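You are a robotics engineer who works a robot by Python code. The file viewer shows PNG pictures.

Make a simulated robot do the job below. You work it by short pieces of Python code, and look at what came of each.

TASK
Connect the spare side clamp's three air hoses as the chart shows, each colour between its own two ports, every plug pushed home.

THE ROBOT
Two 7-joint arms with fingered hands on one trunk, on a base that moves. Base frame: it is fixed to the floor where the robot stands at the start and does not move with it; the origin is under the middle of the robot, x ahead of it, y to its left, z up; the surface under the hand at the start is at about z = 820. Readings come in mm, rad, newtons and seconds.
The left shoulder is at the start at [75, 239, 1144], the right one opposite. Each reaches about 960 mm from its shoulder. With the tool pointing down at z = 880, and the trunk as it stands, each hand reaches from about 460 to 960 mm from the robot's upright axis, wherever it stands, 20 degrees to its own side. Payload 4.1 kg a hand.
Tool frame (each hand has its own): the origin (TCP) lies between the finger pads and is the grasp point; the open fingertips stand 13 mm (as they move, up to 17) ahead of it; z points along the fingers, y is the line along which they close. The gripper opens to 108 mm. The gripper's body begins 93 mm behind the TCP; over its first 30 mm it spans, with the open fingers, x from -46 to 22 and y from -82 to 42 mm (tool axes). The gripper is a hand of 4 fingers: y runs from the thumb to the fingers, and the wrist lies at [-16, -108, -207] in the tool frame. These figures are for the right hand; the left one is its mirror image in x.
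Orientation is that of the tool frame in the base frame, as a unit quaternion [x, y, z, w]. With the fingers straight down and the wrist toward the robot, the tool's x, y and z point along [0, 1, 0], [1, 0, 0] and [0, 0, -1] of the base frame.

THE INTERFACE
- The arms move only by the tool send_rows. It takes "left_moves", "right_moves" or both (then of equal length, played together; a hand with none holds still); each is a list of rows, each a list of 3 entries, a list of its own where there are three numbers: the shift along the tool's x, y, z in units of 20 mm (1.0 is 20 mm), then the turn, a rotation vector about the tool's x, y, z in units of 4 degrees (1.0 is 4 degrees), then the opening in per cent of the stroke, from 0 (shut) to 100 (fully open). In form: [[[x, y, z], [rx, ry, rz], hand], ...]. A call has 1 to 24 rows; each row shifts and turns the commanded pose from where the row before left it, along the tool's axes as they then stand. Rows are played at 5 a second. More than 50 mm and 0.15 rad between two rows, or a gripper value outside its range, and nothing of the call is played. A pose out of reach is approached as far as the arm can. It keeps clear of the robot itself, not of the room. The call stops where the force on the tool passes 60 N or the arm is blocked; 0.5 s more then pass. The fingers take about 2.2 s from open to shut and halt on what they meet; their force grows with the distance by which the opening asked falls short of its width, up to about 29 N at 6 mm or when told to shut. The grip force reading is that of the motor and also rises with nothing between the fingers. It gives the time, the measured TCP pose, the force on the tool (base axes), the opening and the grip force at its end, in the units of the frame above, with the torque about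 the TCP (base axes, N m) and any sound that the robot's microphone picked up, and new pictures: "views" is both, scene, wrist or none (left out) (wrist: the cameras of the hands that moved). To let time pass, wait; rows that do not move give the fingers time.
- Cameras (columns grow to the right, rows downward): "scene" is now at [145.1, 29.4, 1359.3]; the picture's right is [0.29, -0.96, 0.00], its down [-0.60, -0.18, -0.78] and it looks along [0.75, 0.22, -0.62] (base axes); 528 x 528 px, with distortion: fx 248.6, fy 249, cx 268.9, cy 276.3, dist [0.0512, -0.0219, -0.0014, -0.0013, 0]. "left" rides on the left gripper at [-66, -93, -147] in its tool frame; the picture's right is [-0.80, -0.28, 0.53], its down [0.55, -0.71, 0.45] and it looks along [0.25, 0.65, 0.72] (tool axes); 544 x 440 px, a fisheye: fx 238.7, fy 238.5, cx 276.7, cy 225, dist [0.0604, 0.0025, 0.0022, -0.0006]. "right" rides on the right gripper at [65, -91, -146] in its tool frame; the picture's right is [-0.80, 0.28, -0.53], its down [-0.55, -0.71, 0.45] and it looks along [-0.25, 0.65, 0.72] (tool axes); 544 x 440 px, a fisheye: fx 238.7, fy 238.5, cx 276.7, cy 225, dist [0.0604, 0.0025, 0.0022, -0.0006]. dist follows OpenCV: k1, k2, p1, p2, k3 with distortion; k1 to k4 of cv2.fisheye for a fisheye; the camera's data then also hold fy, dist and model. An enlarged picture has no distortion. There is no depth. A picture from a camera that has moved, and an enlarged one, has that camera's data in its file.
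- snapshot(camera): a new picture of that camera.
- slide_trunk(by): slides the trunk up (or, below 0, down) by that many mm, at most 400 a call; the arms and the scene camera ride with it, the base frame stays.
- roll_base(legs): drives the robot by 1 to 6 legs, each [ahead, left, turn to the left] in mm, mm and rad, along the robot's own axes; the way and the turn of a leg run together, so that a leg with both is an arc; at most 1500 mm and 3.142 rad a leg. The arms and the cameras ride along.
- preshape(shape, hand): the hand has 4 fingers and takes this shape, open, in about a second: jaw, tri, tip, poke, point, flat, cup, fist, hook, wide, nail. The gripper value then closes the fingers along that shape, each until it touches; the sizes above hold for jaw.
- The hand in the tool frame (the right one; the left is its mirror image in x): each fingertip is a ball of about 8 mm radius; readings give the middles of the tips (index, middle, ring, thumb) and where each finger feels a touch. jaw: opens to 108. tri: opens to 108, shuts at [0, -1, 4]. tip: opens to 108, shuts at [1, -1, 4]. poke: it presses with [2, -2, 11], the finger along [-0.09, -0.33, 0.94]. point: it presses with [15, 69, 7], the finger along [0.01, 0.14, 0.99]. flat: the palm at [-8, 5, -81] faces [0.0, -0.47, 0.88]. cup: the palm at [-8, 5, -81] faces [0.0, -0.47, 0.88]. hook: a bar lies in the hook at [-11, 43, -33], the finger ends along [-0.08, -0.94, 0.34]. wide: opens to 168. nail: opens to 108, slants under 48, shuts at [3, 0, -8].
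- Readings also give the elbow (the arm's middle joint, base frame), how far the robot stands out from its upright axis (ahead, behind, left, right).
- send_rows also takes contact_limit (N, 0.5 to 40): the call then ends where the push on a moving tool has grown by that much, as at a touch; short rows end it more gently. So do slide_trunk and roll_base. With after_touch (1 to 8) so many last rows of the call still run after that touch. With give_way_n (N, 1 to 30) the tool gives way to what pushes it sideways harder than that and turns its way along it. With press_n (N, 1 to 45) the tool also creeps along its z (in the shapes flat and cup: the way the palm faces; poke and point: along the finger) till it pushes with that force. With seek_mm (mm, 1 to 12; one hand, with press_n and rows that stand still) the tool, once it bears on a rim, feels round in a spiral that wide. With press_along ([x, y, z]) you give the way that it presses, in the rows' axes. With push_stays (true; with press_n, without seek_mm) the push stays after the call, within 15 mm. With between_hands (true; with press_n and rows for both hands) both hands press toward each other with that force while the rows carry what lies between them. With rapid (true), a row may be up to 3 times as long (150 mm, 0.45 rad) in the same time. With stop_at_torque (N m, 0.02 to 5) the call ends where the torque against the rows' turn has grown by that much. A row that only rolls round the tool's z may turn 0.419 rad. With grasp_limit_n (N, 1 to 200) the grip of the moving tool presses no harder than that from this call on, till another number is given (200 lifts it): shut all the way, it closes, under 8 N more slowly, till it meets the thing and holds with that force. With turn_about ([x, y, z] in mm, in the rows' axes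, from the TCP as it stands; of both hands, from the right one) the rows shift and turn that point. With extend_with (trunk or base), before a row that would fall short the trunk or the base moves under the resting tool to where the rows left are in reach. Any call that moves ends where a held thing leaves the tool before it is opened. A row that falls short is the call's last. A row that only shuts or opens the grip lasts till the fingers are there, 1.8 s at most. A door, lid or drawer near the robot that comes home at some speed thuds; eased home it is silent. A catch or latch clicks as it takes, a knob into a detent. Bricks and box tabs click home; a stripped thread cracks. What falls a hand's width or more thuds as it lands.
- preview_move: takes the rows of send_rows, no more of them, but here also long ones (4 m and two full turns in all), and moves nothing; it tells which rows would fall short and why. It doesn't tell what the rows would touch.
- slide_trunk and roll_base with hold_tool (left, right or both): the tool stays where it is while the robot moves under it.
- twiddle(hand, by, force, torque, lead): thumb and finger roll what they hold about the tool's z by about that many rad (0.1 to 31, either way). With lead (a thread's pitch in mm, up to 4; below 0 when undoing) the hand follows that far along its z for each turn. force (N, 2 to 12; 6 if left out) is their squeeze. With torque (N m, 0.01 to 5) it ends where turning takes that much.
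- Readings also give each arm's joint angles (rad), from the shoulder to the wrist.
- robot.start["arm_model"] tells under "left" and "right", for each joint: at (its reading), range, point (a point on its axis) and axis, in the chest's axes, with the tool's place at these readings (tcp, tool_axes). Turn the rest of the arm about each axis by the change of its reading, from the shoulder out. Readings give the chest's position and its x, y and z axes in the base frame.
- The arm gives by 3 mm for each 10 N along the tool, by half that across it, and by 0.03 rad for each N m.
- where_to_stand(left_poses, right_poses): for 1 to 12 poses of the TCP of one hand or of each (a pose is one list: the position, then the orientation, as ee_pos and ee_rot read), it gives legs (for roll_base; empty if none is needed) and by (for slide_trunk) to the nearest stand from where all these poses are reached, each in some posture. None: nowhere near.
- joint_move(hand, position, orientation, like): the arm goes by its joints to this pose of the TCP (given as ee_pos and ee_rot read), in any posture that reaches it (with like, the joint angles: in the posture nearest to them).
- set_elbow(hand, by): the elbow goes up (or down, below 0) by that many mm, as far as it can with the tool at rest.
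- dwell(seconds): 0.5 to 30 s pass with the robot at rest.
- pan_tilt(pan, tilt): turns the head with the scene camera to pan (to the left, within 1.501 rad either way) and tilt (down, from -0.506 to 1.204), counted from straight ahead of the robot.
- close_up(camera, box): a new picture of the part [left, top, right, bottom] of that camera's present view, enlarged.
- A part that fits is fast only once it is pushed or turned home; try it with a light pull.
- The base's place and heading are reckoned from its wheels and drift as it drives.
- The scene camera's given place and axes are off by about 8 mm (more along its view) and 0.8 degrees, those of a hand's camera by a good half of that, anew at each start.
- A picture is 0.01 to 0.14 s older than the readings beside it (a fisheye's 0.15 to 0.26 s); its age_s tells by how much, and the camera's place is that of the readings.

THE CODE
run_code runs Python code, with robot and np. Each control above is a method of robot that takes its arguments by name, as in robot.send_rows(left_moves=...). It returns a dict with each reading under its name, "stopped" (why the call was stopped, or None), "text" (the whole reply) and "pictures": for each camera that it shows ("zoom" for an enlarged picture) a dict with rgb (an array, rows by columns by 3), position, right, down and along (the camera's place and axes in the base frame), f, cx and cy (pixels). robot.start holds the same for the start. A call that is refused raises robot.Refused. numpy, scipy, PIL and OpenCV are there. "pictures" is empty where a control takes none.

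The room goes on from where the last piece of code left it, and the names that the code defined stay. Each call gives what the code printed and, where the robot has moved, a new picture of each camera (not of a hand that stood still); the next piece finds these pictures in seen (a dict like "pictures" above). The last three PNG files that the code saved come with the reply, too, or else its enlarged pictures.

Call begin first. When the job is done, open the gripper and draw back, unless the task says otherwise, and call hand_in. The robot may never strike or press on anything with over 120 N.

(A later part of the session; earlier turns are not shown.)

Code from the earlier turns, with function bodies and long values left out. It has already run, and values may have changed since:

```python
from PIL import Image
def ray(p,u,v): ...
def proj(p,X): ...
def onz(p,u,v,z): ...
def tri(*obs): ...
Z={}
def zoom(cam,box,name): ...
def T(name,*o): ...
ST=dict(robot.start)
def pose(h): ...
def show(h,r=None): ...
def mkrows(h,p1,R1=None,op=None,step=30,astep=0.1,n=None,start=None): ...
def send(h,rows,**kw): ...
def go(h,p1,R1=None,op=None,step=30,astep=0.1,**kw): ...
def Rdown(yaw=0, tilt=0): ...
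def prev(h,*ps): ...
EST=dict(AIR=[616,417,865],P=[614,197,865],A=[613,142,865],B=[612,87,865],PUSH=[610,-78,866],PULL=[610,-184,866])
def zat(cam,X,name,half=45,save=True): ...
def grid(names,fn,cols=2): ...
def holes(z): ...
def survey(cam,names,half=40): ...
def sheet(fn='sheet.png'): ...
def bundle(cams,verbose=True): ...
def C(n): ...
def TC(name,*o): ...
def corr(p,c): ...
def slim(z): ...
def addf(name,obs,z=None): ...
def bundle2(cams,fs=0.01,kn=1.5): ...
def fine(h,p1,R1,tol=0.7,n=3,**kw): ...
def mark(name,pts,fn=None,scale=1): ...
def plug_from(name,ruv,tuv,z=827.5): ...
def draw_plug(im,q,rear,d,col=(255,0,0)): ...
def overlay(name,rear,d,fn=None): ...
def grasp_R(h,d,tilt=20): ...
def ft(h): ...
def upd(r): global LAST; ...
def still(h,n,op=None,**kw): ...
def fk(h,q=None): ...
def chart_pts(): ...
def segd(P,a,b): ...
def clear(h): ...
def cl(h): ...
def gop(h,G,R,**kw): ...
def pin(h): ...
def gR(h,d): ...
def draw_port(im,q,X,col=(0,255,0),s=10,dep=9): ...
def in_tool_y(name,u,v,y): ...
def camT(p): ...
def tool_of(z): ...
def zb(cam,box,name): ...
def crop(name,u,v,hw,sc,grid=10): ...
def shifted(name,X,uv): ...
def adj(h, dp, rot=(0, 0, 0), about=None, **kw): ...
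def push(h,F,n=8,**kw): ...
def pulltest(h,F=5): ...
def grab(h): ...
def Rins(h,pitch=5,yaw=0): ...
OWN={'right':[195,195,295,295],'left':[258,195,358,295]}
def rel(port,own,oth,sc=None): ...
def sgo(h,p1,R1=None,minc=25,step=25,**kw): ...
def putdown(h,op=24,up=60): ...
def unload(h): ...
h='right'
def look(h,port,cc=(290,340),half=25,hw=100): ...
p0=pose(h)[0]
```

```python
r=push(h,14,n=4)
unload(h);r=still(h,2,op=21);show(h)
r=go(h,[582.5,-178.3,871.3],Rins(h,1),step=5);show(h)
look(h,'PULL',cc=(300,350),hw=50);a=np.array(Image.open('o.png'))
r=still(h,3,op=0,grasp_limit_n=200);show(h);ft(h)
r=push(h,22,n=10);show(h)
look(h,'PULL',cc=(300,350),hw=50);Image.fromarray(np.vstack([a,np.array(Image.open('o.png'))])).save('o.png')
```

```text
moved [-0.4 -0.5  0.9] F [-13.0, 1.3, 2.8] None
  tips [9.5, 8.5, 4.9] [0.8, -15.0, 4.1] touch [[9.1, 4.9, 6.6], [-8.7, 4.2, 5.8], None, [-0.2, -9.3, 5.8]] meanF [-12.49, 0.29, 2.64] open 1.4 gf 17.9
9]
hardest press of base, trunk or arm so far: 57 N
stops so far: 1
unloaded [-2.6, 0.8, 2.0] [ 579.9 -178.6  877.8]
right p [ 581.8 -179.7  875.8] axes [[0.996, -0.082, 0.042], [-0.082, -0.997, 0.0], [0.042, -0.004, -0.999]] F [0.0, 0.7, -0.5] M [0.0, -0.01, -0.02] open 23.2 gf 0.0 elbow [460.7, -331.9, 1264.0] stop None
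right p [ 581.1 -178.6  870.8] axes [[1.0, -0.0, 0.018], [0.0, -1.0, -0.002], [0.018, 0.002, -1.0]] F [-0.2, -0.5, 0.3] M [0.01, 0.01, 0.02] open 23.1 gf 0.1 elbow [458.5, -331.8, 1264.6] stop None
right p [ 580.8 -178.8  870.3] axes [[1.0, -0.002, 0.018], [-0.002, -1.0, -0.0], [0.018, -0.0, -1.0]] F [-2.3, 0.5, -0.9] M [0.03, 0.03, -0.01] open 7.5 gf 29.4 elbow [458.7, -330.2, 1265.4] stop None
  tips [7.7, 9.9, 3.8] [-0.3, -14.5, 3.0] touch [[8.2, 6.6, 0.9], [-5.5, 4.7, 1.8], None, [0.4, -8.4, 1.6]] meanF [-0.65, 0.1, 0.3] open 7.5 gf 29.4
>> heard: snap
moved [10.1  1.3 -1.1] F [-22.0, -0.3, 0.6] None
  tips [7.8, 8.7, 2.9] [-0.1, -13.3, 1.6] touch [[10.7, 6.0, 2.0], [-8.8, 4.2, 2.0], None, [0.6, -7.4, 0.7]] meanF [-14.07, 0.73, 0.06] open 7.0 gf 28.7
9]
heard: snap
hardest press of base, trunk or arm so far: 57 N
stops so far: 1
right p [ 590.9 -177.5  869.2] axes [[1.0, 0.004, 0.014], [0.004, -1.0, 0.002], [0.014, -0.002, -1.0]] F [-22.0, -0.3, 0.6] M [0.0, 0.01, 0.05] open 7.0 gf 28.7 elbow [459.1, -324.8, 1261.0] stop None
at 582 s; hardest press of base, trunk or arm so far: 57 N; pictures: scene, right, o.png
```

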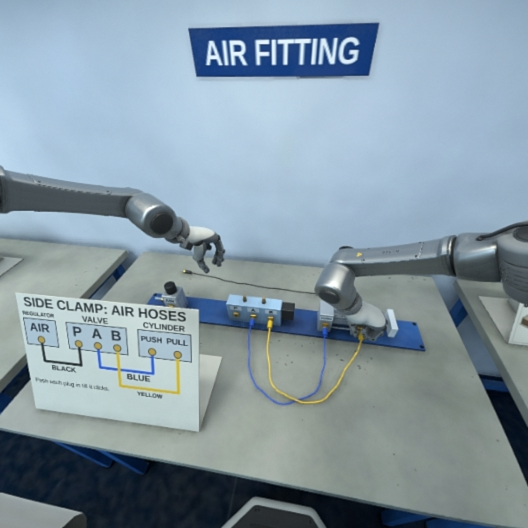

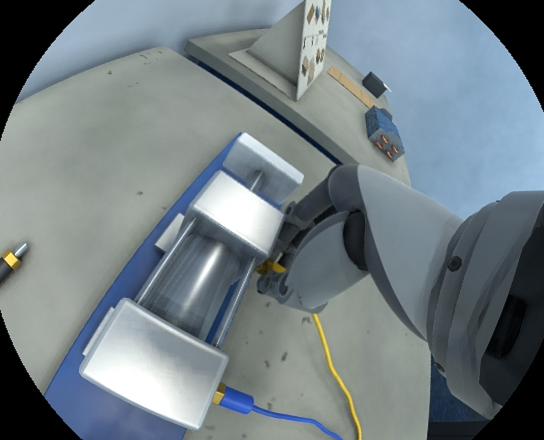

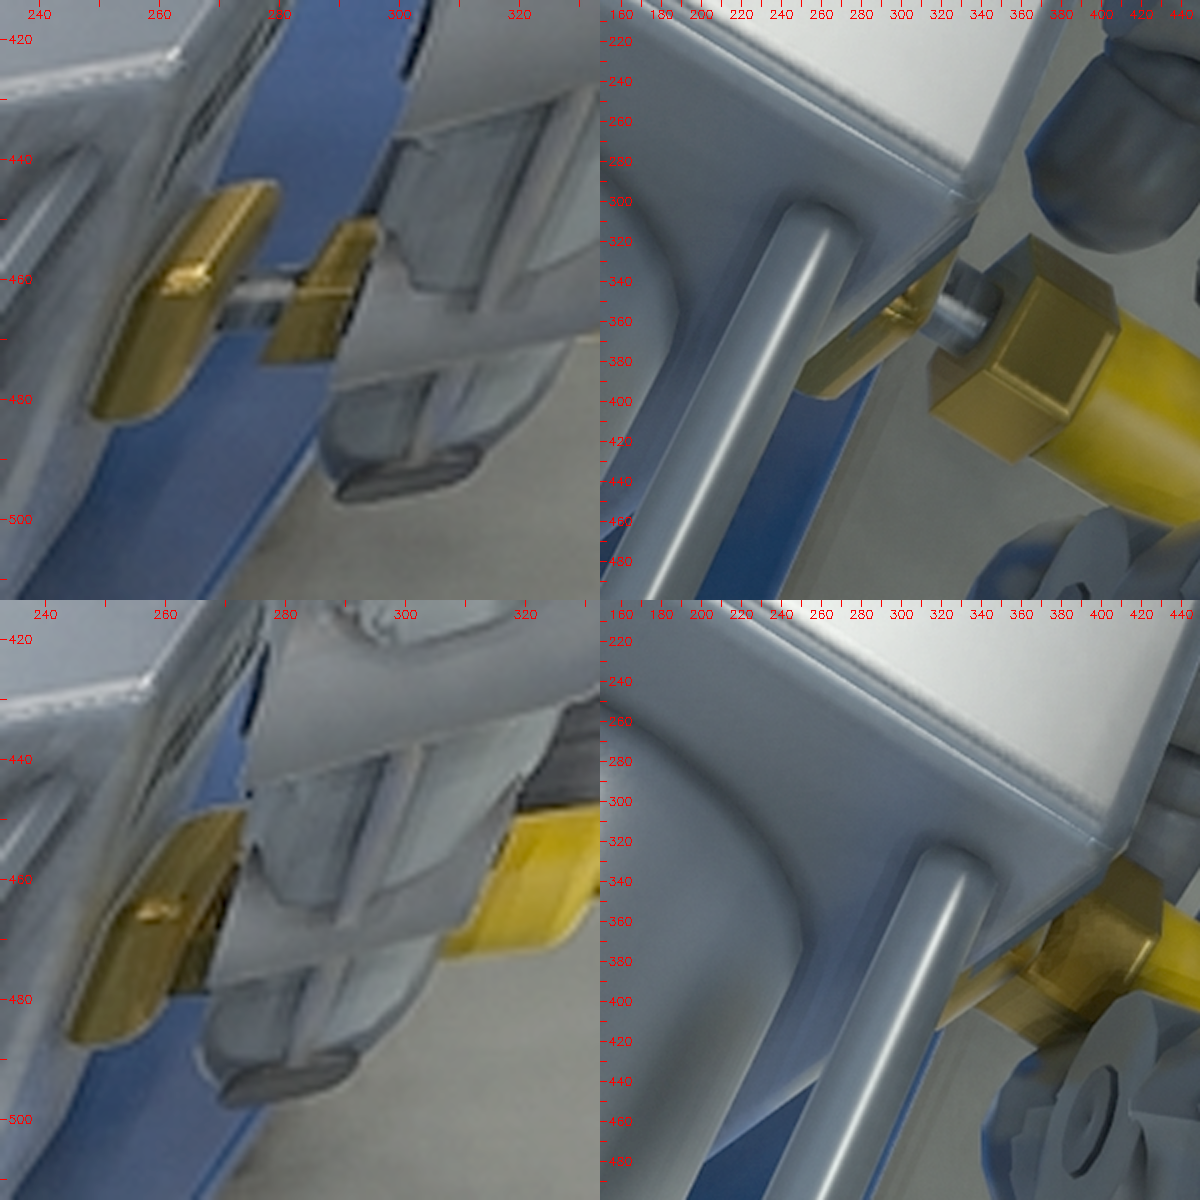

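```python
unload(h);r=still(h,2,op=22)
r=go(h,[570,-178,915],Rins(h,0),step=15);r=go(h,[538,-200,925],Rins(h,0),step=15);upd(robot.dwell(seconds=0.5))
zat(h,EST['PULL']+[-8,0,0],'v1',half=30);zat(h,EST['PUSH']+[-8,0,0],'v2',half=30)
```

```text
unloaded [0.6, 2.4, -0.7] [ 590. -177.  869.]
at 590 s; hardest press of base, trunk or arm so far: 57 N; pictures: scene, right, 958_zoom.png, 960_zoom.png
```

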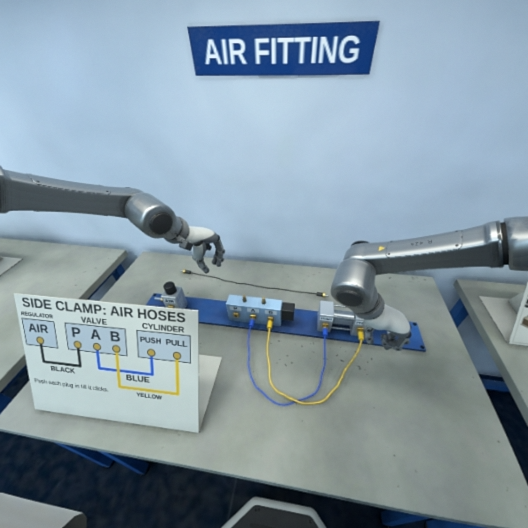

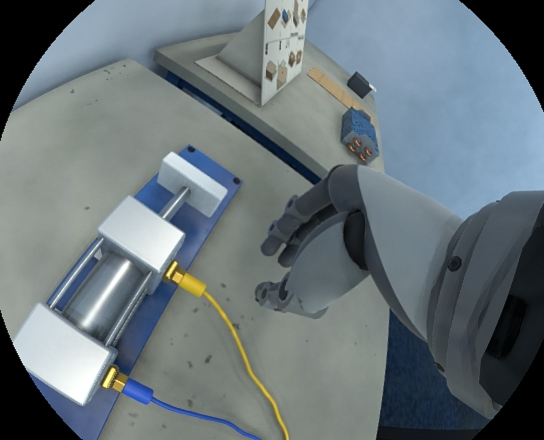

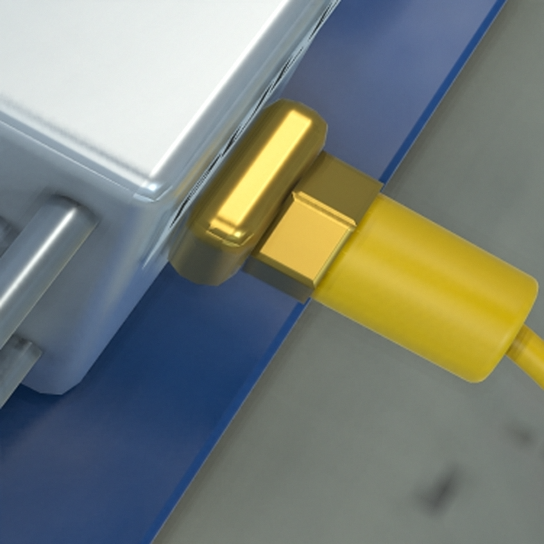

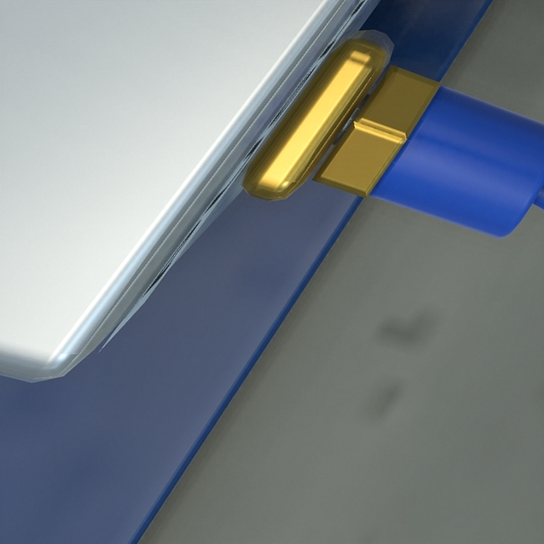

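```python
r=go(h,[560,-78,925],Rins(h,1));r=go(h,[580,-78,895],Rins(h,1),step=12);r=go(h,[586,-78.3,872.5],Rins(h,1),step=6,contact_limit=5);show(h)
r=still(h,3,op=0,grasp_limit_n=200);ft(h)
r=push(h,18,n=9);show(h)
unload(h);r=still(h,2,op=22)
r=go(h,[570,-78,915],Rins(h,0),step=15);r=go(h,[538,-100,925],Rins(h,0),step=15);upd(robot.dwell(seconds=0.5))
zat(h,EST['PUSH']+[-8,0,0],'v2',half=30)
```

```text
right p [585.4 -77.8 871.7] axes [[1.0, -0.006, 0.016], [-0.006, -1.0, -0.006], [0.016, 0.006, -1.0]] F [0.1, -0.1, -0.3] M [0.01, 0.01, 0.02] open 24.4 gf 0.1 elbow [471.7, -246.3, 1248.0] stop None
  tips [10.9, 10.2, 4.7] [-0.4, -13.1, 1.8] touch [[11.7, 5.7, 3.5], [-6.4, 6.2, 3.4], None, [1.4, -8.1, 2.6]] meanF [-1.5, -0.49, 0.16] open 7.2 gf 29.3
moved [ 1.2  2.2 -0.1] F [-17.4, -0.6, -0.1] None
  tips [10.9, 10.2, 4.7] [-0.4, -13.1, 1.8] touch [[12.1, 6.8, 1.8], [-9.5, 5.3, 2.1], None, [0.8, -8.8, 0.9]] meanF [-14.73, -1.07, 0.08] open 7.3 gf 29.6
9]
hardest press of base, trunk or arm so far: 57 N
stops so far: 1
right p [584.8 -76.4 871.3] axes [[1.0, -0.002, 0.008], [-0.002, -1.0, -0.008], [0.008, 0.008, -1.0]] F [-17.4, -0.6, -0.1] M [0.03, 0.09, -0.03] open 7.3 gf 29.6 elbow [470.5, -245.2, 1247.8] stop None
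unloaded [-1.9, 2.5, 0.1] [584.8 -77.  871.2]
at 606 s; hardest press of base, trunk or arm so far: 57 N; pictures: scene, right, 976_zoom.png
```

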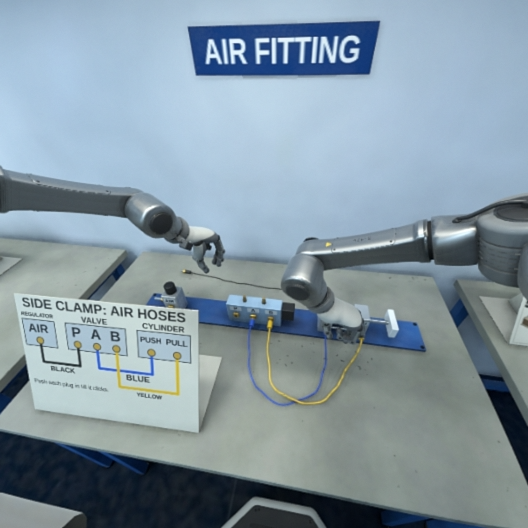

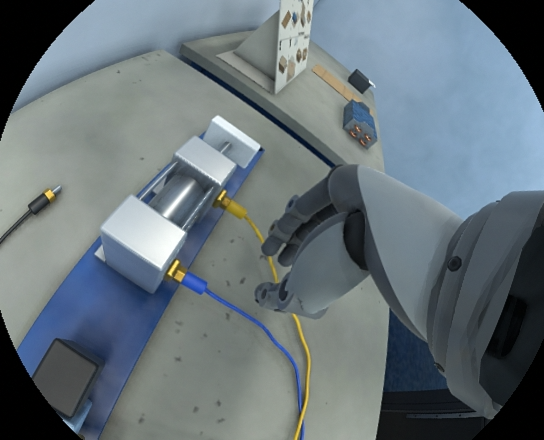

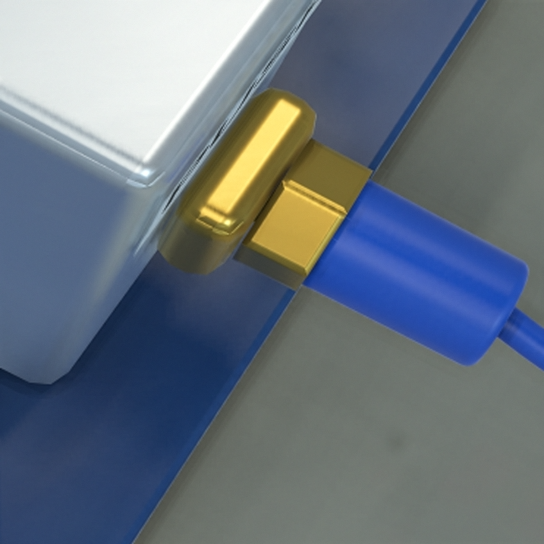

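```python
r=sgo('right',[560,-200,1000],Rdown(-30));r=sgo('right',[640,-270,975],Rdown(50));show('right')
h='left'
prev(h,([660,330,1060],Rdown(60)),([600,360,1030],Rdown(150)),([560,365,900],Rdown(180)),([520,365,835],Rdown(180)),([490,365,835],Rdown(180)))
r=sgo(h,[660,330,1060],Rdown(60));r=sgo(h,[610,340,1030],Rdown(150));r=sgo(h,[565,340,920],Rdown(180));show(h);print(clear(h))
upd(robot.dwell(seconds=0.5));Z['lf']=robot.snapshot(camera='left')['pictures']['left'];Z['lf']['cam']='left'
```

```text
right p [ 639.5 -271.1  973.5] axes [[-0.77, 0.638, 0.002], [0.638, 0.77, -0.005], [-0.005, -0.002, -1.0]] F [0.3, -0.4, 0.0] M [0.0, -0.01, -0.03] open 25.1 gf 0.1 elbow [404.7, -396.3, 1468.6] stop None
every row is in reach
left fingertips at the last pose, as now bent (base frame): [[472.0, 373.0, 831.0], [471.0, 354.0, 831.0], [498.0, 337.0, 895.0], [511.0, 363.0, 832.0]]
left p [563.9 341.3 922.2] axes [[-0.001, -1.0, -0.003], [-1.0, 0.001, 0.003], [-0.003, 0.003, -1.0]] F [0.1, -0.2, 0.2] M [0.01, -0.01, 0.04] open 23.7 gf 0.1 elbow [407.0, 456.8, 1286.5] stop None
{'upper': np.float64(135.68252511662237), 'fore': np.float64(100.54573183007162), 'wrist': np.float64(113.9137280641491), 'cam': np.float64(142.2152648589863), 'hand': np.float64(72.57433893909713)}
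at 631 s; hardest press of base, trunk or arm so far: 57 N; pictures: scene, right, left
```

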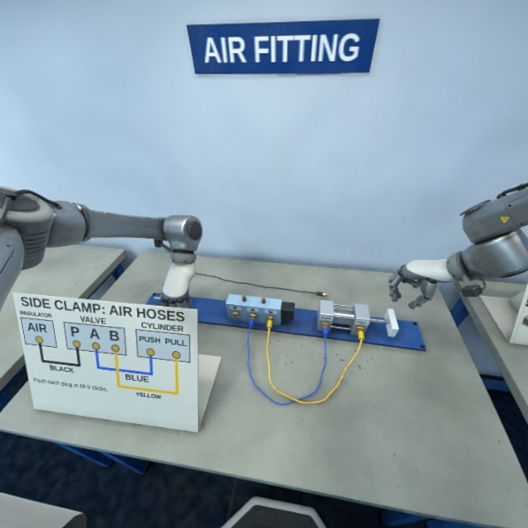

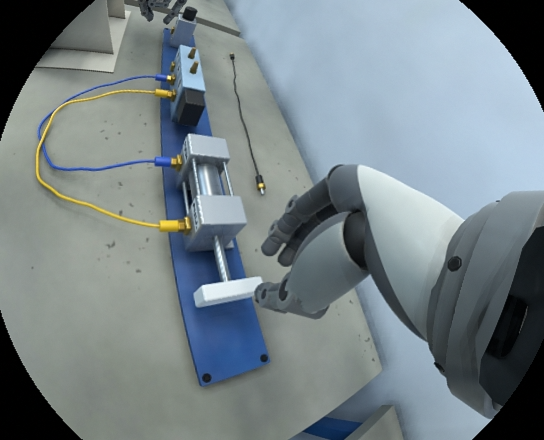

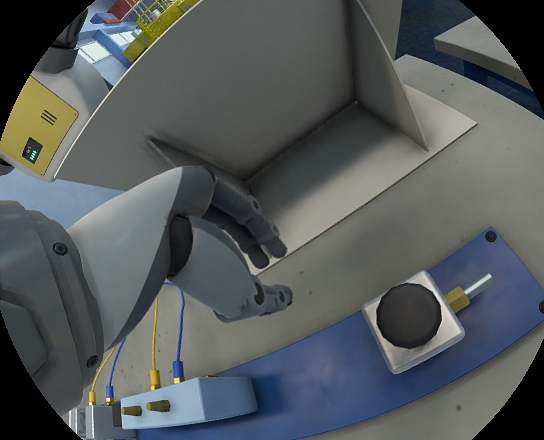

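```python
q=C('lf')
for n,uv in dict(cornerL=(477,124),gusL=(428,149),gusLfront=(357,102),mid=(340,221),mid2=(290,255),gusRfront=(250,180)).items():print(n,onz(q,*uv,823))
r=still(h,1,op=6)
r=sgo(h,[530,365,860],Rdown(180),step=15);print(clear(h),ST['left_elbow'])
if cl(h)[1]<70: upd(robot.set_elbow(hand=h,by=80));print(clear(h),ST['left_elbow'])
r=go(h,[530,365,828],Rdown(180),step=4,contact_limit=2);show(h);print(clear(h),ST['left_fingertips'])
```

```text
cornerL [488.26 635.35 823.  ]
gusL [474.98 555.12 823.  ]
gusLfront [300.73 550.58 823.  ]
mid [490.06 404.67 823.  ]
mid2 [492.22 326.56 823.  ]
gusRfront [304.02 308.7  823.  ]
{'upper': np.float64(113.96013198021743), 'fore': np.float64(57.53434221944589), 'wrist': np.float64(95.8232994040348), 'cam': np.float64(126.78728907919924), 'hand': np.float64(75.54203057085833)} [390.5, 469.2, 1260.7]
{'upper': np.float64(170.92331100952072), 'fore': np.float64(91.12339815305697), 'wrist': np.float64(95.07589023860737), 'cam': np.float64(128.27580906894474), 'hand': np.float64(77.17558567690459)} [433.4, 410.4, 1326.7]
STOPPED stopped in row 8 (left hand): the force on the tool changed by as much as was asked; the commanded pose now lies on the row's line, as far along as the tool got
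left p [529.9 366.4 833.5] axes [[0.003, -1.0, -0.003], [-1.0, -0.003, 0.003], [-0.003, 0.003, -1.0]] F [0.0, -0.3, -0.1] M [-0.01, 0.01, 0.0] open 7.0 gf 0.1 elbow [418.5, 427.8, 1286.9] stop stopped in row 8 (left hand): the force on the tool changed by as much as was asked; the commanded pose now lies on the row's line, as far along as the tool got
{'upper': np.float64(131.66955484014454), 'fore': np.float64(67.16467073251404), 'wrist': np.float64(105.43148293695765), 'cam': np.float64(138.80453683740137), 'hand': np.float64(87.99671322740832)} [[-10.3, 10.8, 3.7], [9.0, 10.8, 4.2], [27.0, -7.2, -60.1], [0.4, -12.1, 2.3]]
at 638 s; hardest press of base, trunk or arm so far: 57 N; pictures: scene, left
```

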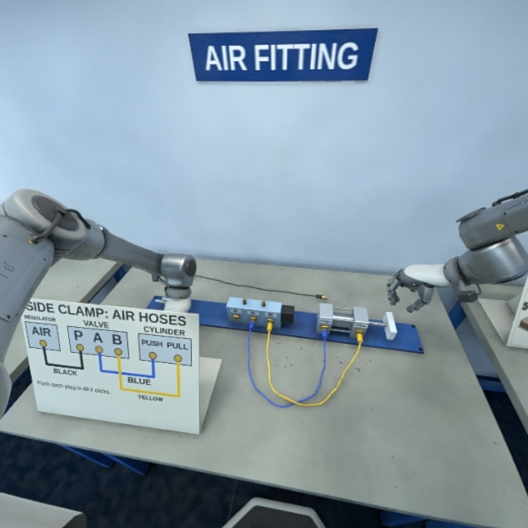

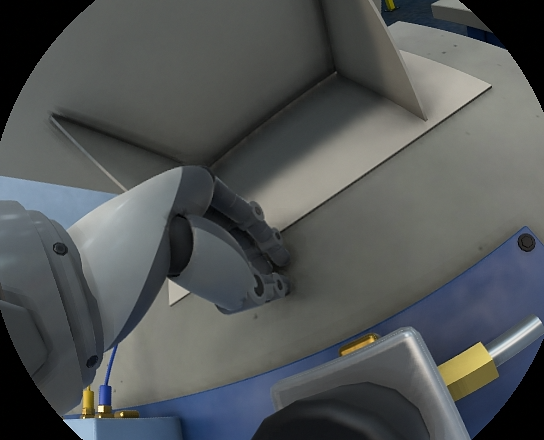

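```python
r=go(h,[522,375,834],Rdown(180),step=5)
r=go(h,[500,375,834],Rdown(180),step=3,contact_limit=2.5);show(h);p1=pose(h)[0]
r=go(h,[p1[0]-19,375,834],Rdown(180),step=3,contact_limit=14);show(h);print(clear(h))
r=go(h,pose(h)[0]+[25,0,15],Rdown(180),step=10)
r=upd(robot.pan_tilt(pan=0.29,tilt=0.667));Z['sc3']=r['pictures']['scene']
a=Z['sc_hi']['rgb'];b=Z['sc3']['rgb']
Image.fromarray(np.hstack([a[260:500,20:280],b[260:500,20:280]])).resize((1300,600)).save('cmp.png')
```

```text
left p [502.3 374.7 835.1] axes [[-0.0, -1.0, 0.001], [-1.0, -0.0, -0.004], [0.004, -0.001, -1.0]] F [1.2, -0.8, 0.4] M [0.04, -0.02, -0.01] open 7.0 gf 0.0 elbow [402.1, 457.2, 1291.1] stop None
left p [485.3 374.6 835.8] axes [[0.0, -1.0, 0.0], [-1.0, 0.0, -0.003], [0.003, 0.0, -1.0]] F [3.4, 1.3, 4.4] M [0.05, -0.02, 0.01] open 6.9 gf 0.1 elbow [391.5, 467.5, 1290.9] stop None
{'upper': np.float64(143.61316223081005), 'fore': np.float64(36.62130899951842), 'wrist': np.float64(62.71004118559105), 'cam': np.float64(98.22822311057189), 'hand': np.float64(47.84228922109786)}
at 646 s; hardest press of base, trunk or arm so far: 57 N; pictures: scene, left, cmp.png
```

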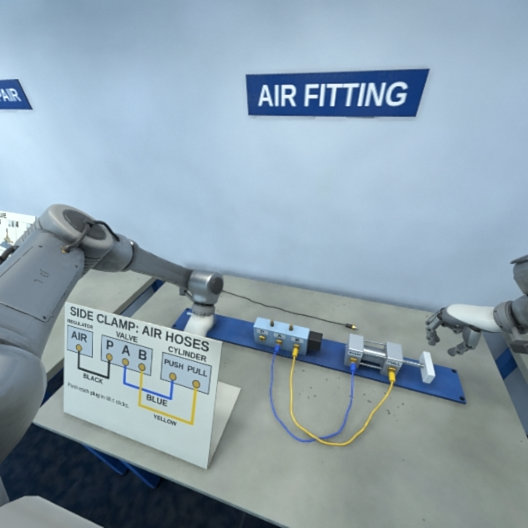

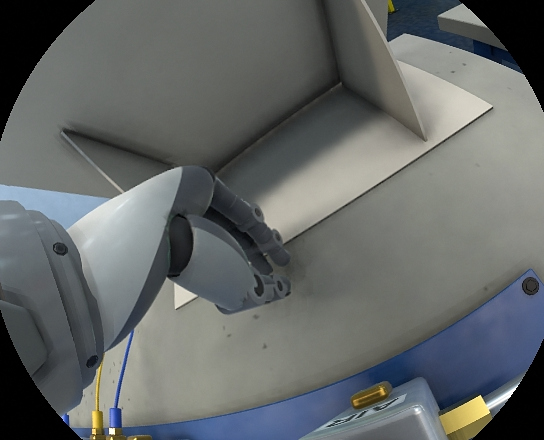

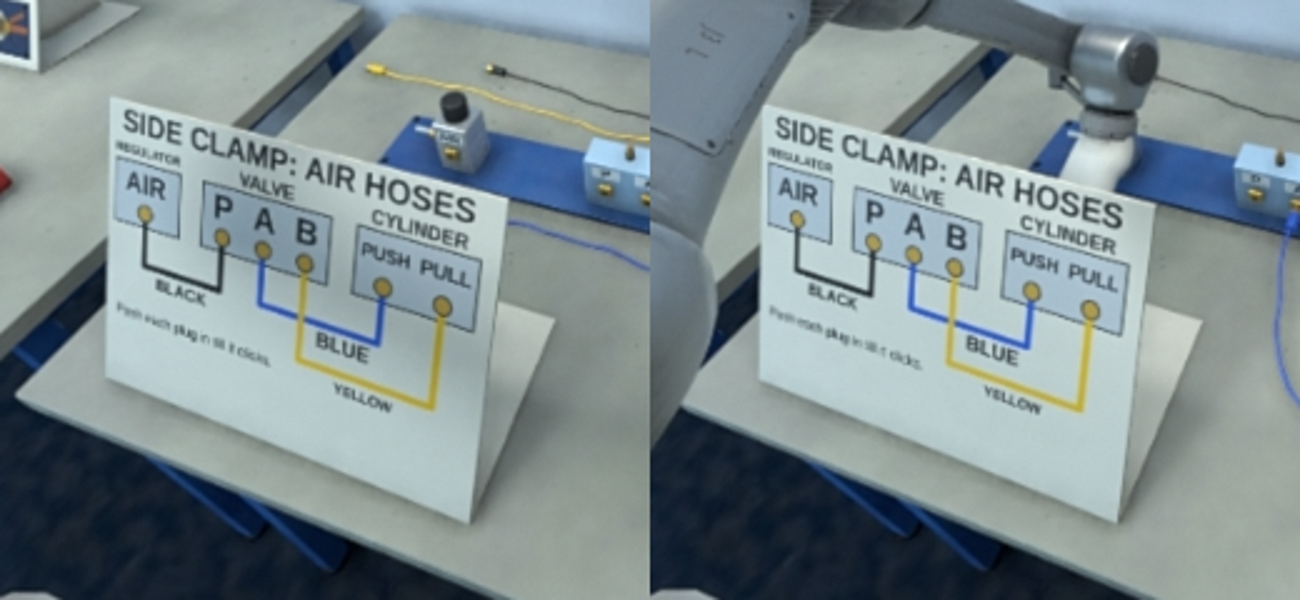

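```python
CH=dict(BR=np.array([276,207,820.]),BL=np.array([285,634,820.]),TR=np.array([432,212,1087.]),TL=np.array([442,640,1087.]))
r=sgo('left',[570,350,930],Rdown(180),op=24);r=sgo('left',[620,340,1040],Rdown(140));r=sgo('left',[700,380,1060],Rdown(30));show('left');print(cl('left'))
h='right'
r=sgo(h,[720,-150,1010],Rdown(10));r=sgo(h,[775,-110,900],Rdown(0));show(h)
upd(robot.dwell(seconds=0.5));zat(h,[777,-76,827],'p1',half=45)
```

```text
left p [ 701.5  380.5 1057.7] axes [[-0.504, 0.864, -0.005], [0.864, 0.504, -0.001], [0.001, -0.005, -1.0]] F [0.1, 0.7, -0.6] M [0.0, -0.02, -0.01] open 24.3 gf 0.0 elbow [355.1, 480.7, 1453.0] stop None
('wrist', 168)
FELL SHORT , -1.571]
trunk travel left (down, up): [-802.0, 138.0]
robot x, y, heading: [-1.0, 2.0, -0.0]
stands out: [756.0, 289.0, 564.0, 372.0]
chest position: [5.7, 1.0, 1295.2]
chest axes: [[1.0, 0.0012, -0.0048], [-0.0012, 1.0, -0.0006], [0.0048, 0.0006, 1.0]]
head pan, tilt: [0.29, 0.668]
hardest press of base, trunk or arm so far: 57 N
stops so far: 1
FELL SHORT , -1.571]
trunk travel left (down, up): [-802.0, 138.0]
robot x, y, heading: [-1.0, 2.0, -0.0]
stands out: [764.0, 289.0, 565.0, 362.0]
chest position: [5.8, 1.2, 1295.1]
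chest axes: [[1.0, 0.0012, -0.0049], [-0.0012, 1.0, -0.0008], [0.0049, 0.0008, 1.0]]
head pan, tilt: [0.29, 0.668]
hardest press of base, trunk or arm so far: 57 N
stops so far: 1
right p [ 700.7 -184.3  985. ] axes [[-0.391, 0.92, 0.012], [0.92, 0.391, 0.014], [0.008, 0.016, -1.0]] F [-0.2, -1.0, 0.0] M [-0.01, 0.0, -0.01] open 25.1 gf 0.1 elbow [436.2, -296.3, 1480.2] stop None
at 662 s; hardest press of base, trunk or arm so far: 57 N; pictures: scene, right, left, 1034_zoom.png
```

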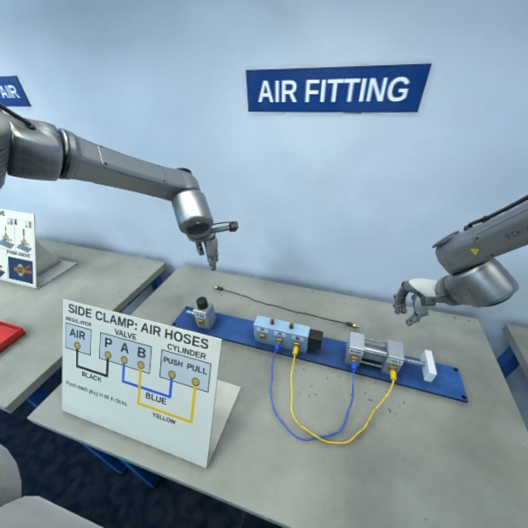

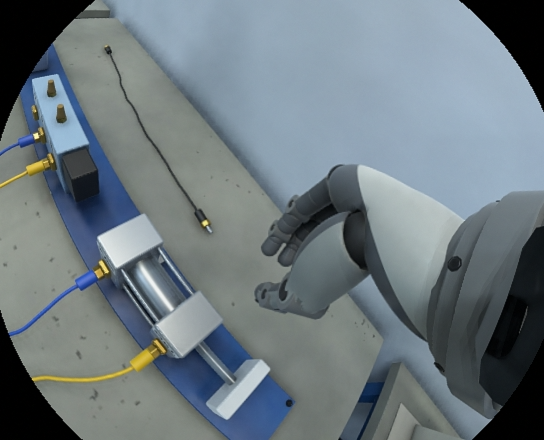

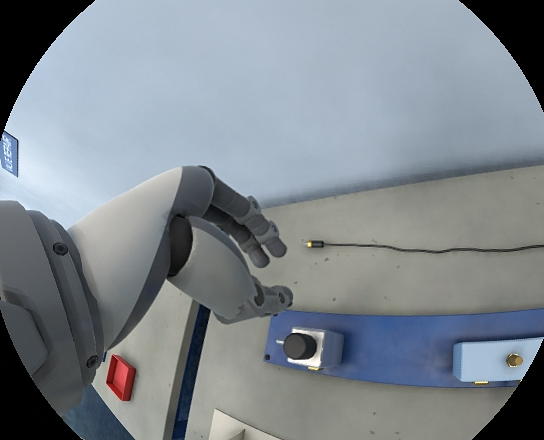

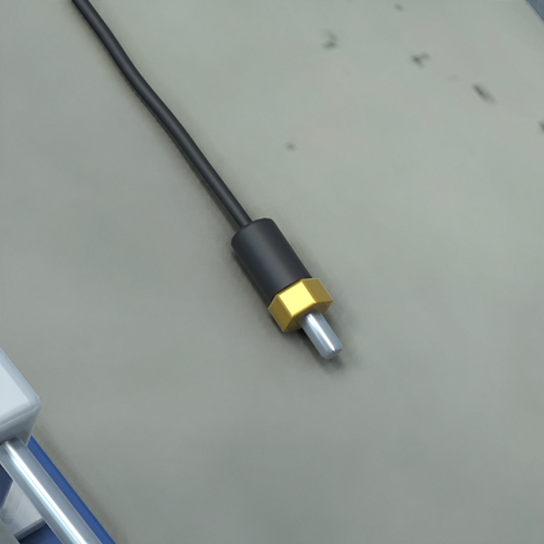

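```python
upd(robot.set_elbow(hand=h,by=-120));print(ST['right_elbow'],ST['right_joint angles'])
rear,d=plug_from('p1',(251,233),(332,352));Rg=gR(h,-d);G=rear+d*13
r=sgo(h,G+[0,0,130],Rg);r=sgo(h,G+[0,-10,45],Rg,step=20);show(h)
upd(robot.dwell(seconds=0.5));zat(h,G,'p3',half=50);overlay('p3',rear,d)
```

```text
[432.8, -295.5, 1481.5] [2.004, 0.632, -2.555, 1.58, -2.608, 0.082, -1.072]
rear [776.31 -56.3  827.5 ] tip [772.52 -97.32 827.5 ] len 41.2 heading -95.3
FELL SHORT .0, -1.745]
trunk travel left (down, up): [-802.0, 138.0]
robot x, y, heading: [-1.0, 2.0, -0.0]
stands out: [766.0, 289.0, 565.0, 359.0]
chest position: [5.8, 1.4, 1295.1]
chest axes: [[1.0, 0.0012, -0.0049], [-0.0012, 1.0, -0.001], [0.0049, 0.001, 1.0]]
head pan, tilt: [0.29, 0.668]
hardest press of base, trunk or arm so far: 57 N
stops so far: 1
FELL SHORT , -1.745]
trunk travel left (down, up): [-802.0, 138.0]
robot x, y, heading: [-1.0, 2.0, -0.0]
stands out: [775.0, 289.0, 565.0, 357.0]
chest position: [5.4, 1.0, 1294.7]
chest axes: [[1.0, 0.0012, -0.0046], [-0.0012, 1.0, -0.0006], [0.0046, 0.0006, 1.0]]
head pan, tilt: [0.29, 0.668]
hardest press of base, trunk or arm so far: 57 N
stops so far: 1
right p [ 712.2 -166.6  971.2] axes [[-0.316, 0.949, 0.011], [0.949, 0.315, 0.022], [0.017, 0.017, -1.0]] F [0.0, -0.6, 0.2] M [-0.02, 0.0, 0.0] open 25.1 gf 0.0 elbow [441.9, -288.5, 1463.7] stop None
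at 664 s; hardest press of base, trunk or arm so far: 57 N; pictures: scene, right, p3_o.png
```

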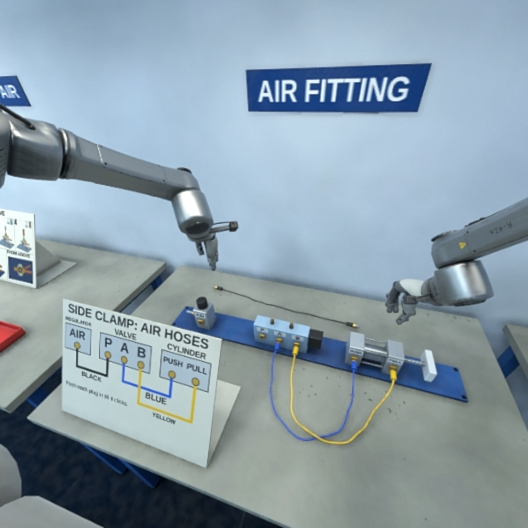

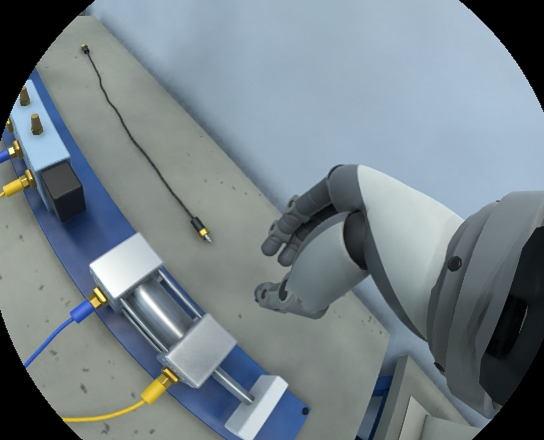

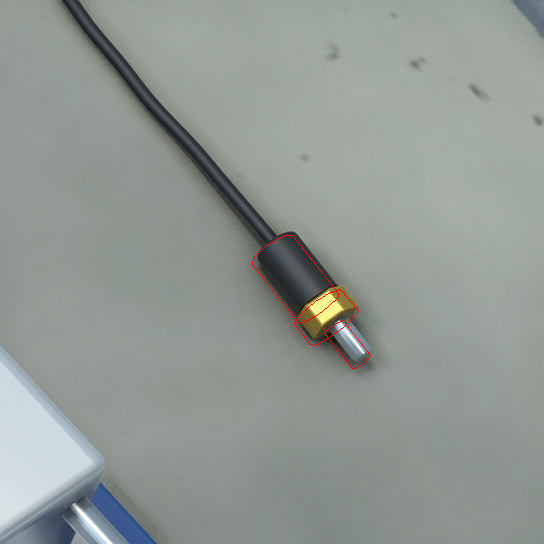

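```python
p,R=pose(h);r=go(h,[660,-230,1080],Rdown(35));show(h);print(ST['right_joint angles'])
try:
    r=upd(robot.joint_move(hand=h,position=[700,-150,1080],orientation=Rdown(0).as_quat().tolist(),like=[1.6,0.8,-1.8,1.5,-2.2,1.1,-1.3]));show(h);print(ST['right_joint angles'])
except robot.Refused as e: print(e)
prev(h,(G+[0,0,130],Rg),(G+[0,0,4],Rg),([745,-220,870],Rg))
```

```text
right p [ 658.5 -225.1 1073.1] axes [[-0.545, 0.838, -0.006], [0.838, 0.545, 0.006], [0.008, -0.002, -1.0]] F [0.1, 0.1, 0.6] M [0.02, -0.07, 0.02] open 25.1 gf 0.1 elbow [338.9, -521.7, 1352.2] stop None
[1.386, 1.243, -1.447, 1.646, -1.545, 0.712, -2.998]
right p [ 700.6 -150.1 1080.9] axes [[0.0, 1.0, 0.003], [1.0, 0.0, 0.0], [0.0, 0.003, -1.0]] F [0.6, -0.4, -0.2] M [0.0, -0.01, -0.01] open 25.1 gf 0.1 elbow [408.2, -372.1, 1482.7] stop None
[1.962, 0.871, -2.115, 1.58, -1.74, 0.679, -1.869]
every row is in reach
right fingertips at the last pose, as now bent (base frame): [[765.0, -214.0, 865.0], [763.0, -231.0, 865.0], [734.0, -247.0, 929.0], [723.0, -220.0, 866.0]]
at 669 s; hardest press of base, trunk or arm so far: 57 N; pictures: scene, right
```

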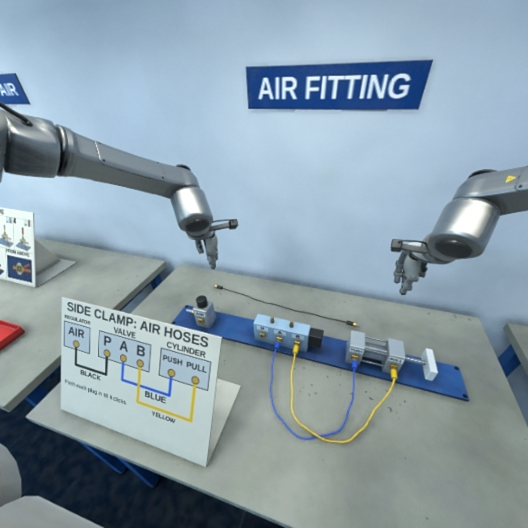

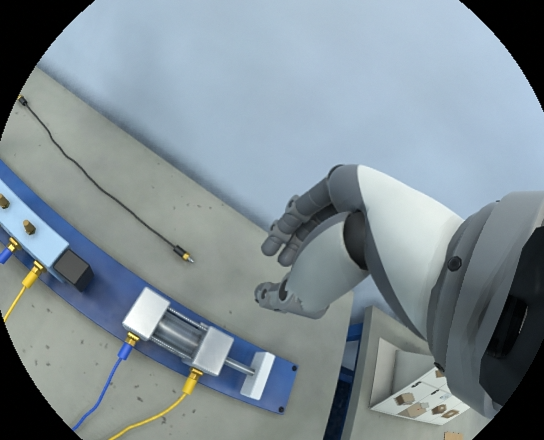

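```python
r=sgo(h,G+[0,0,130],Rg);r=sgo(h,G+[0,-25,50],Rg,step=20);show(h)
upd(robot.dwell(seconds=0.5));zat(h,G,'p3',half=50);overlay('p3',rear,d)
zat('left',[830,465,827],'v1',half=30);print(onz(C('v1'),272,272,827.5))
```

```text
right p [776.  -92.2 876.7] axes [[0.095, 0.996, 0.0], [0.996, -0.095, 0.0], [0.0, 0.0, -1.0]] F [-0.8, 0.8, 0.1] M [-0.01, 0.01, 0.02] open 25.1 gf 0.1 elbow [473.3, -262.3, 1307.6] stop None
[830.43 460.79 827.5 ]
at 673 s; hardest press of base, trunk or arm so far: 57 N; pictures: scene, right, p3_o.png
```

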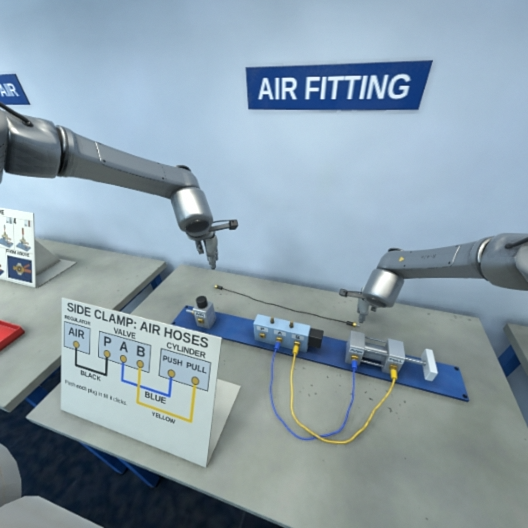

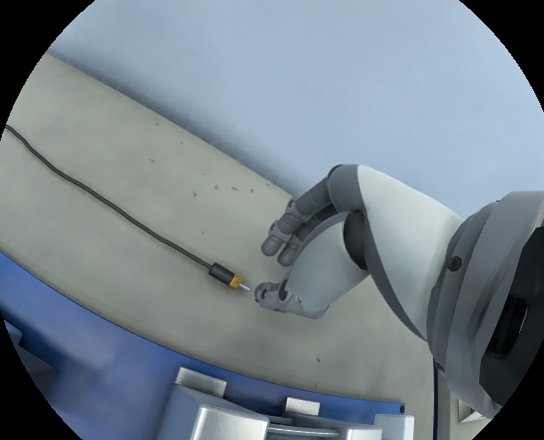

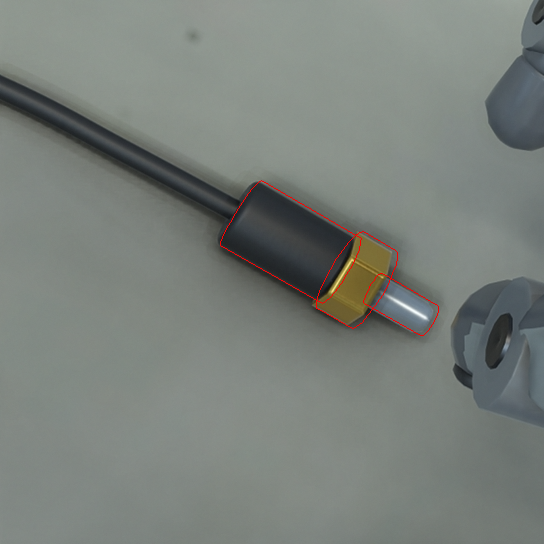

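```python
G=G-d*0.7
r=gop(h,G+[0,0,22],Rg,step=15);r=gop(h,G+[0,0,5],Rg,step=5,op=22,contact_limit=3)
r=grab(h)
for p_,yw in (([765,-110,880],-5),([755,-240,880],-5),([800,-130,930],-30),([785,-20,900],-35)):
    if r['stopped']:break
    r=go(h,p_,Rdown(yw),step=25);ft(h)
if not r['stopped']: putdown(h,up=90)
r=upd(robot.pan_tilt(pan=0.25,tilt=0.7))
```

```text
right p [776.  -69.2 832.6] axes [[0.089, 0.996, -0.007], [0.996, -0.089, 0.005], [0.004, -0.007, -1.0]] F [0.7, -0.4, 7.0] M [0.01, 0.07, 0.0] open 22.3 gf 0.0 elbow [474.4, -234.2, 1265.1] stop None
  tips [9.0, 18.7, 4.1] [-0.8, -18.2, 2.8] touch [[12.2, 18.6, 12.7], [-14.4, 18.6, 13.1], None, [2.5, -20.9, 12.4]] meanF [0.05, -0.61, 5.8] open 22.3 gf 0.0
  tips [9.9, 10.1, 4.6] [0.0, -13.8, 4.1] touch [[9.7, 5.3, 5.0], [-10.3, 4.6, 6.6], None, [0.8, -10.1, 6.0]] meanF [-2.51, -0.09, 9.38] open 5.1 gf 14.3
  tips [9.9, 10.1, 4.6] [0.0, -13.8, 4.1] touch [[10.2, 5.8, 4.6], [-9.7, 4.9, 7.0], None, [0.8, -8.1, 5.1]] meanF None open 4.6 gf 7.9
  tips [8.7, 11.1, 5.1] [0.0, -13.8, 4.1] touch [[9.7, 5.2, 6.2], [-9.0, 5.4, 7.9], None, [-0.8, -8.0, 5.7]] meanF None open 3.4 gf 7.9
  tips [9.7, 10.6, 4.6] [0.0, -13.8, 4.1] touch [[9.3, 4.9, 5.3], [-9.1, 4.5, 6.6], None, [0.3, -8.0, 5.0]] meanF None open 4.3 gf 8.4
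  tips [9.7, 10.6, 4.6] [0.0, -13.8, 4.1] touch [[10.6, 4.7, 4.4], [-9.1, 4.7, 7.1], None, [-0.7, -7.4, 5.6]] meanF None open 3.7 gf 7.7
  tips [9.7, 10.6, 4.6] [0.0, -13.8, 4.1] touch [[10.3, 5.0, 4.8], [-8.2, 4.8, 7.3], None, [-0.2, -8.1, 5.0]] meanF None open 4.2 gf 8.3
STOPPED stopped in row 4 (right hand): the force on the tool changed by as much as was asked; the commanded pose now lies on the row's line, as far along as the tool got
down at [786.2 -21.7 835.7]
at 694 s; hardest press of base, trunk or arm so far: 57 N; pictures: scene, right
```

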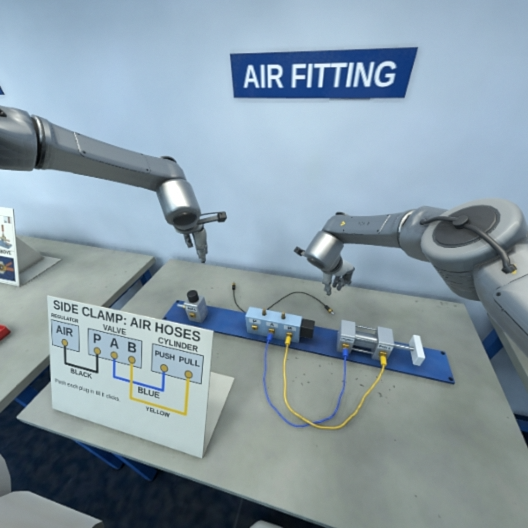

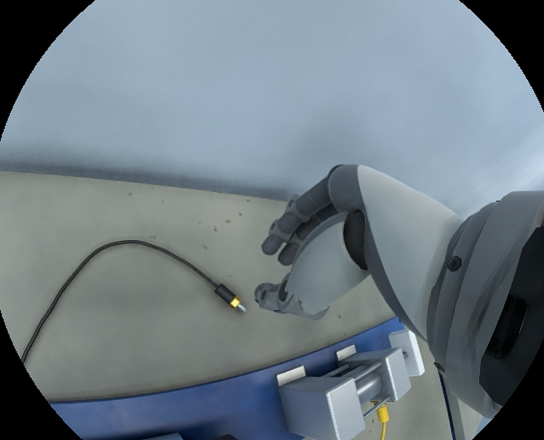

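```python
r=sgo('right',[700,-200,1020],Rdown(-10))
sc=robot.snapshot(camera='scene')['pictures']['scene'];a=onz(sc,234,287,827);print(a)
zat('left',[770,280,827],'v1',half=70);zat('left',a,'p1',half=35)
```

```text
[825.27 343.27 827.  ]
at 697 s; hardest press of base, trunk or arm so far: 57 N; pictures: scene, right, 1074_zoom.png, 1076_zoom.png
```

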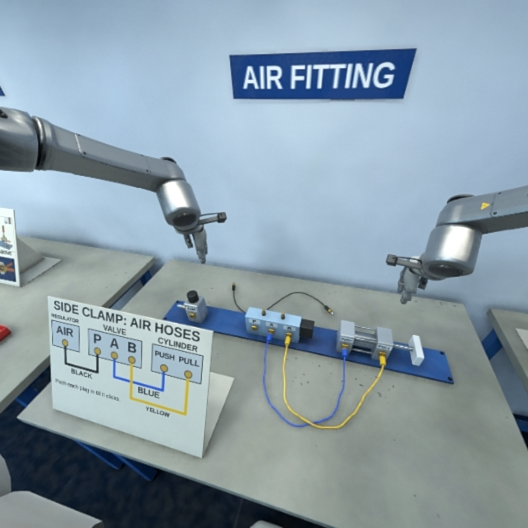

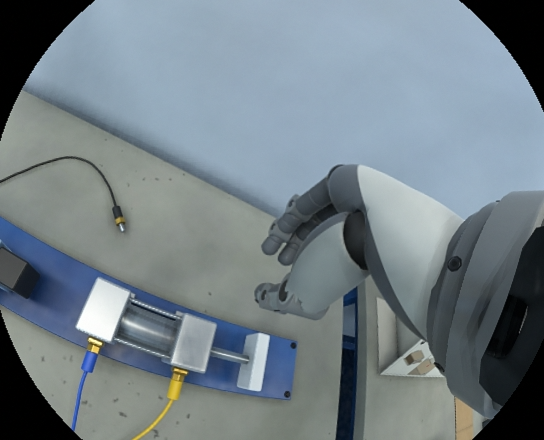

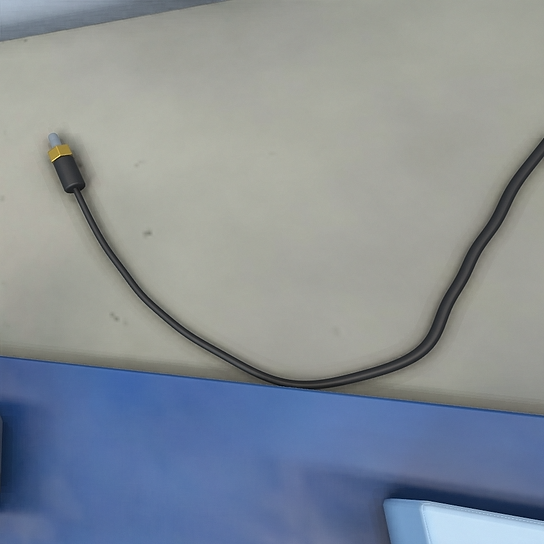

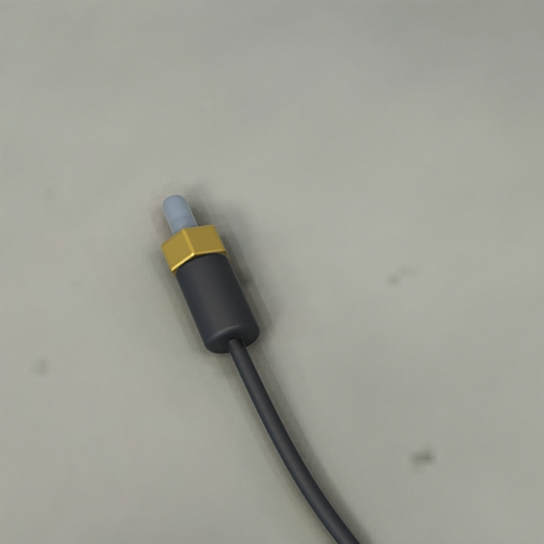

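```python
h='right'
plug_from('p1',(233,339),(175,204))
r=sgo(h,[780,-60,960],Rdown(-30));r=sgo(h,[770,-50,885],Rdown(-35),step=20);upd(robot.dwell(seconds=0.5));show(h)
zat(h,[786,-22,827],'p1',half=45)
```

```text
rear [806.41 345.91 827.5 ] tip [845.09 359.18 827.5 ] len 40.9 heading 18.9
right p [774.4 -47.7 884.5] axes [[0.577, 0.817, 0.004], [0.817, -0.577, 0.009], [0.01, -0.002, -1.0]] F [-0.2, -0.2, -0.3] M [-0.03, -0.02, 0.02] open 27.2 gf 0.0 elbow [472.1, -185.6, 1288.2] stop None
at 701 s; hardest press of base, trunk or arm so far: 57 N; pictures: scene, right, 1082_zoom.png
```

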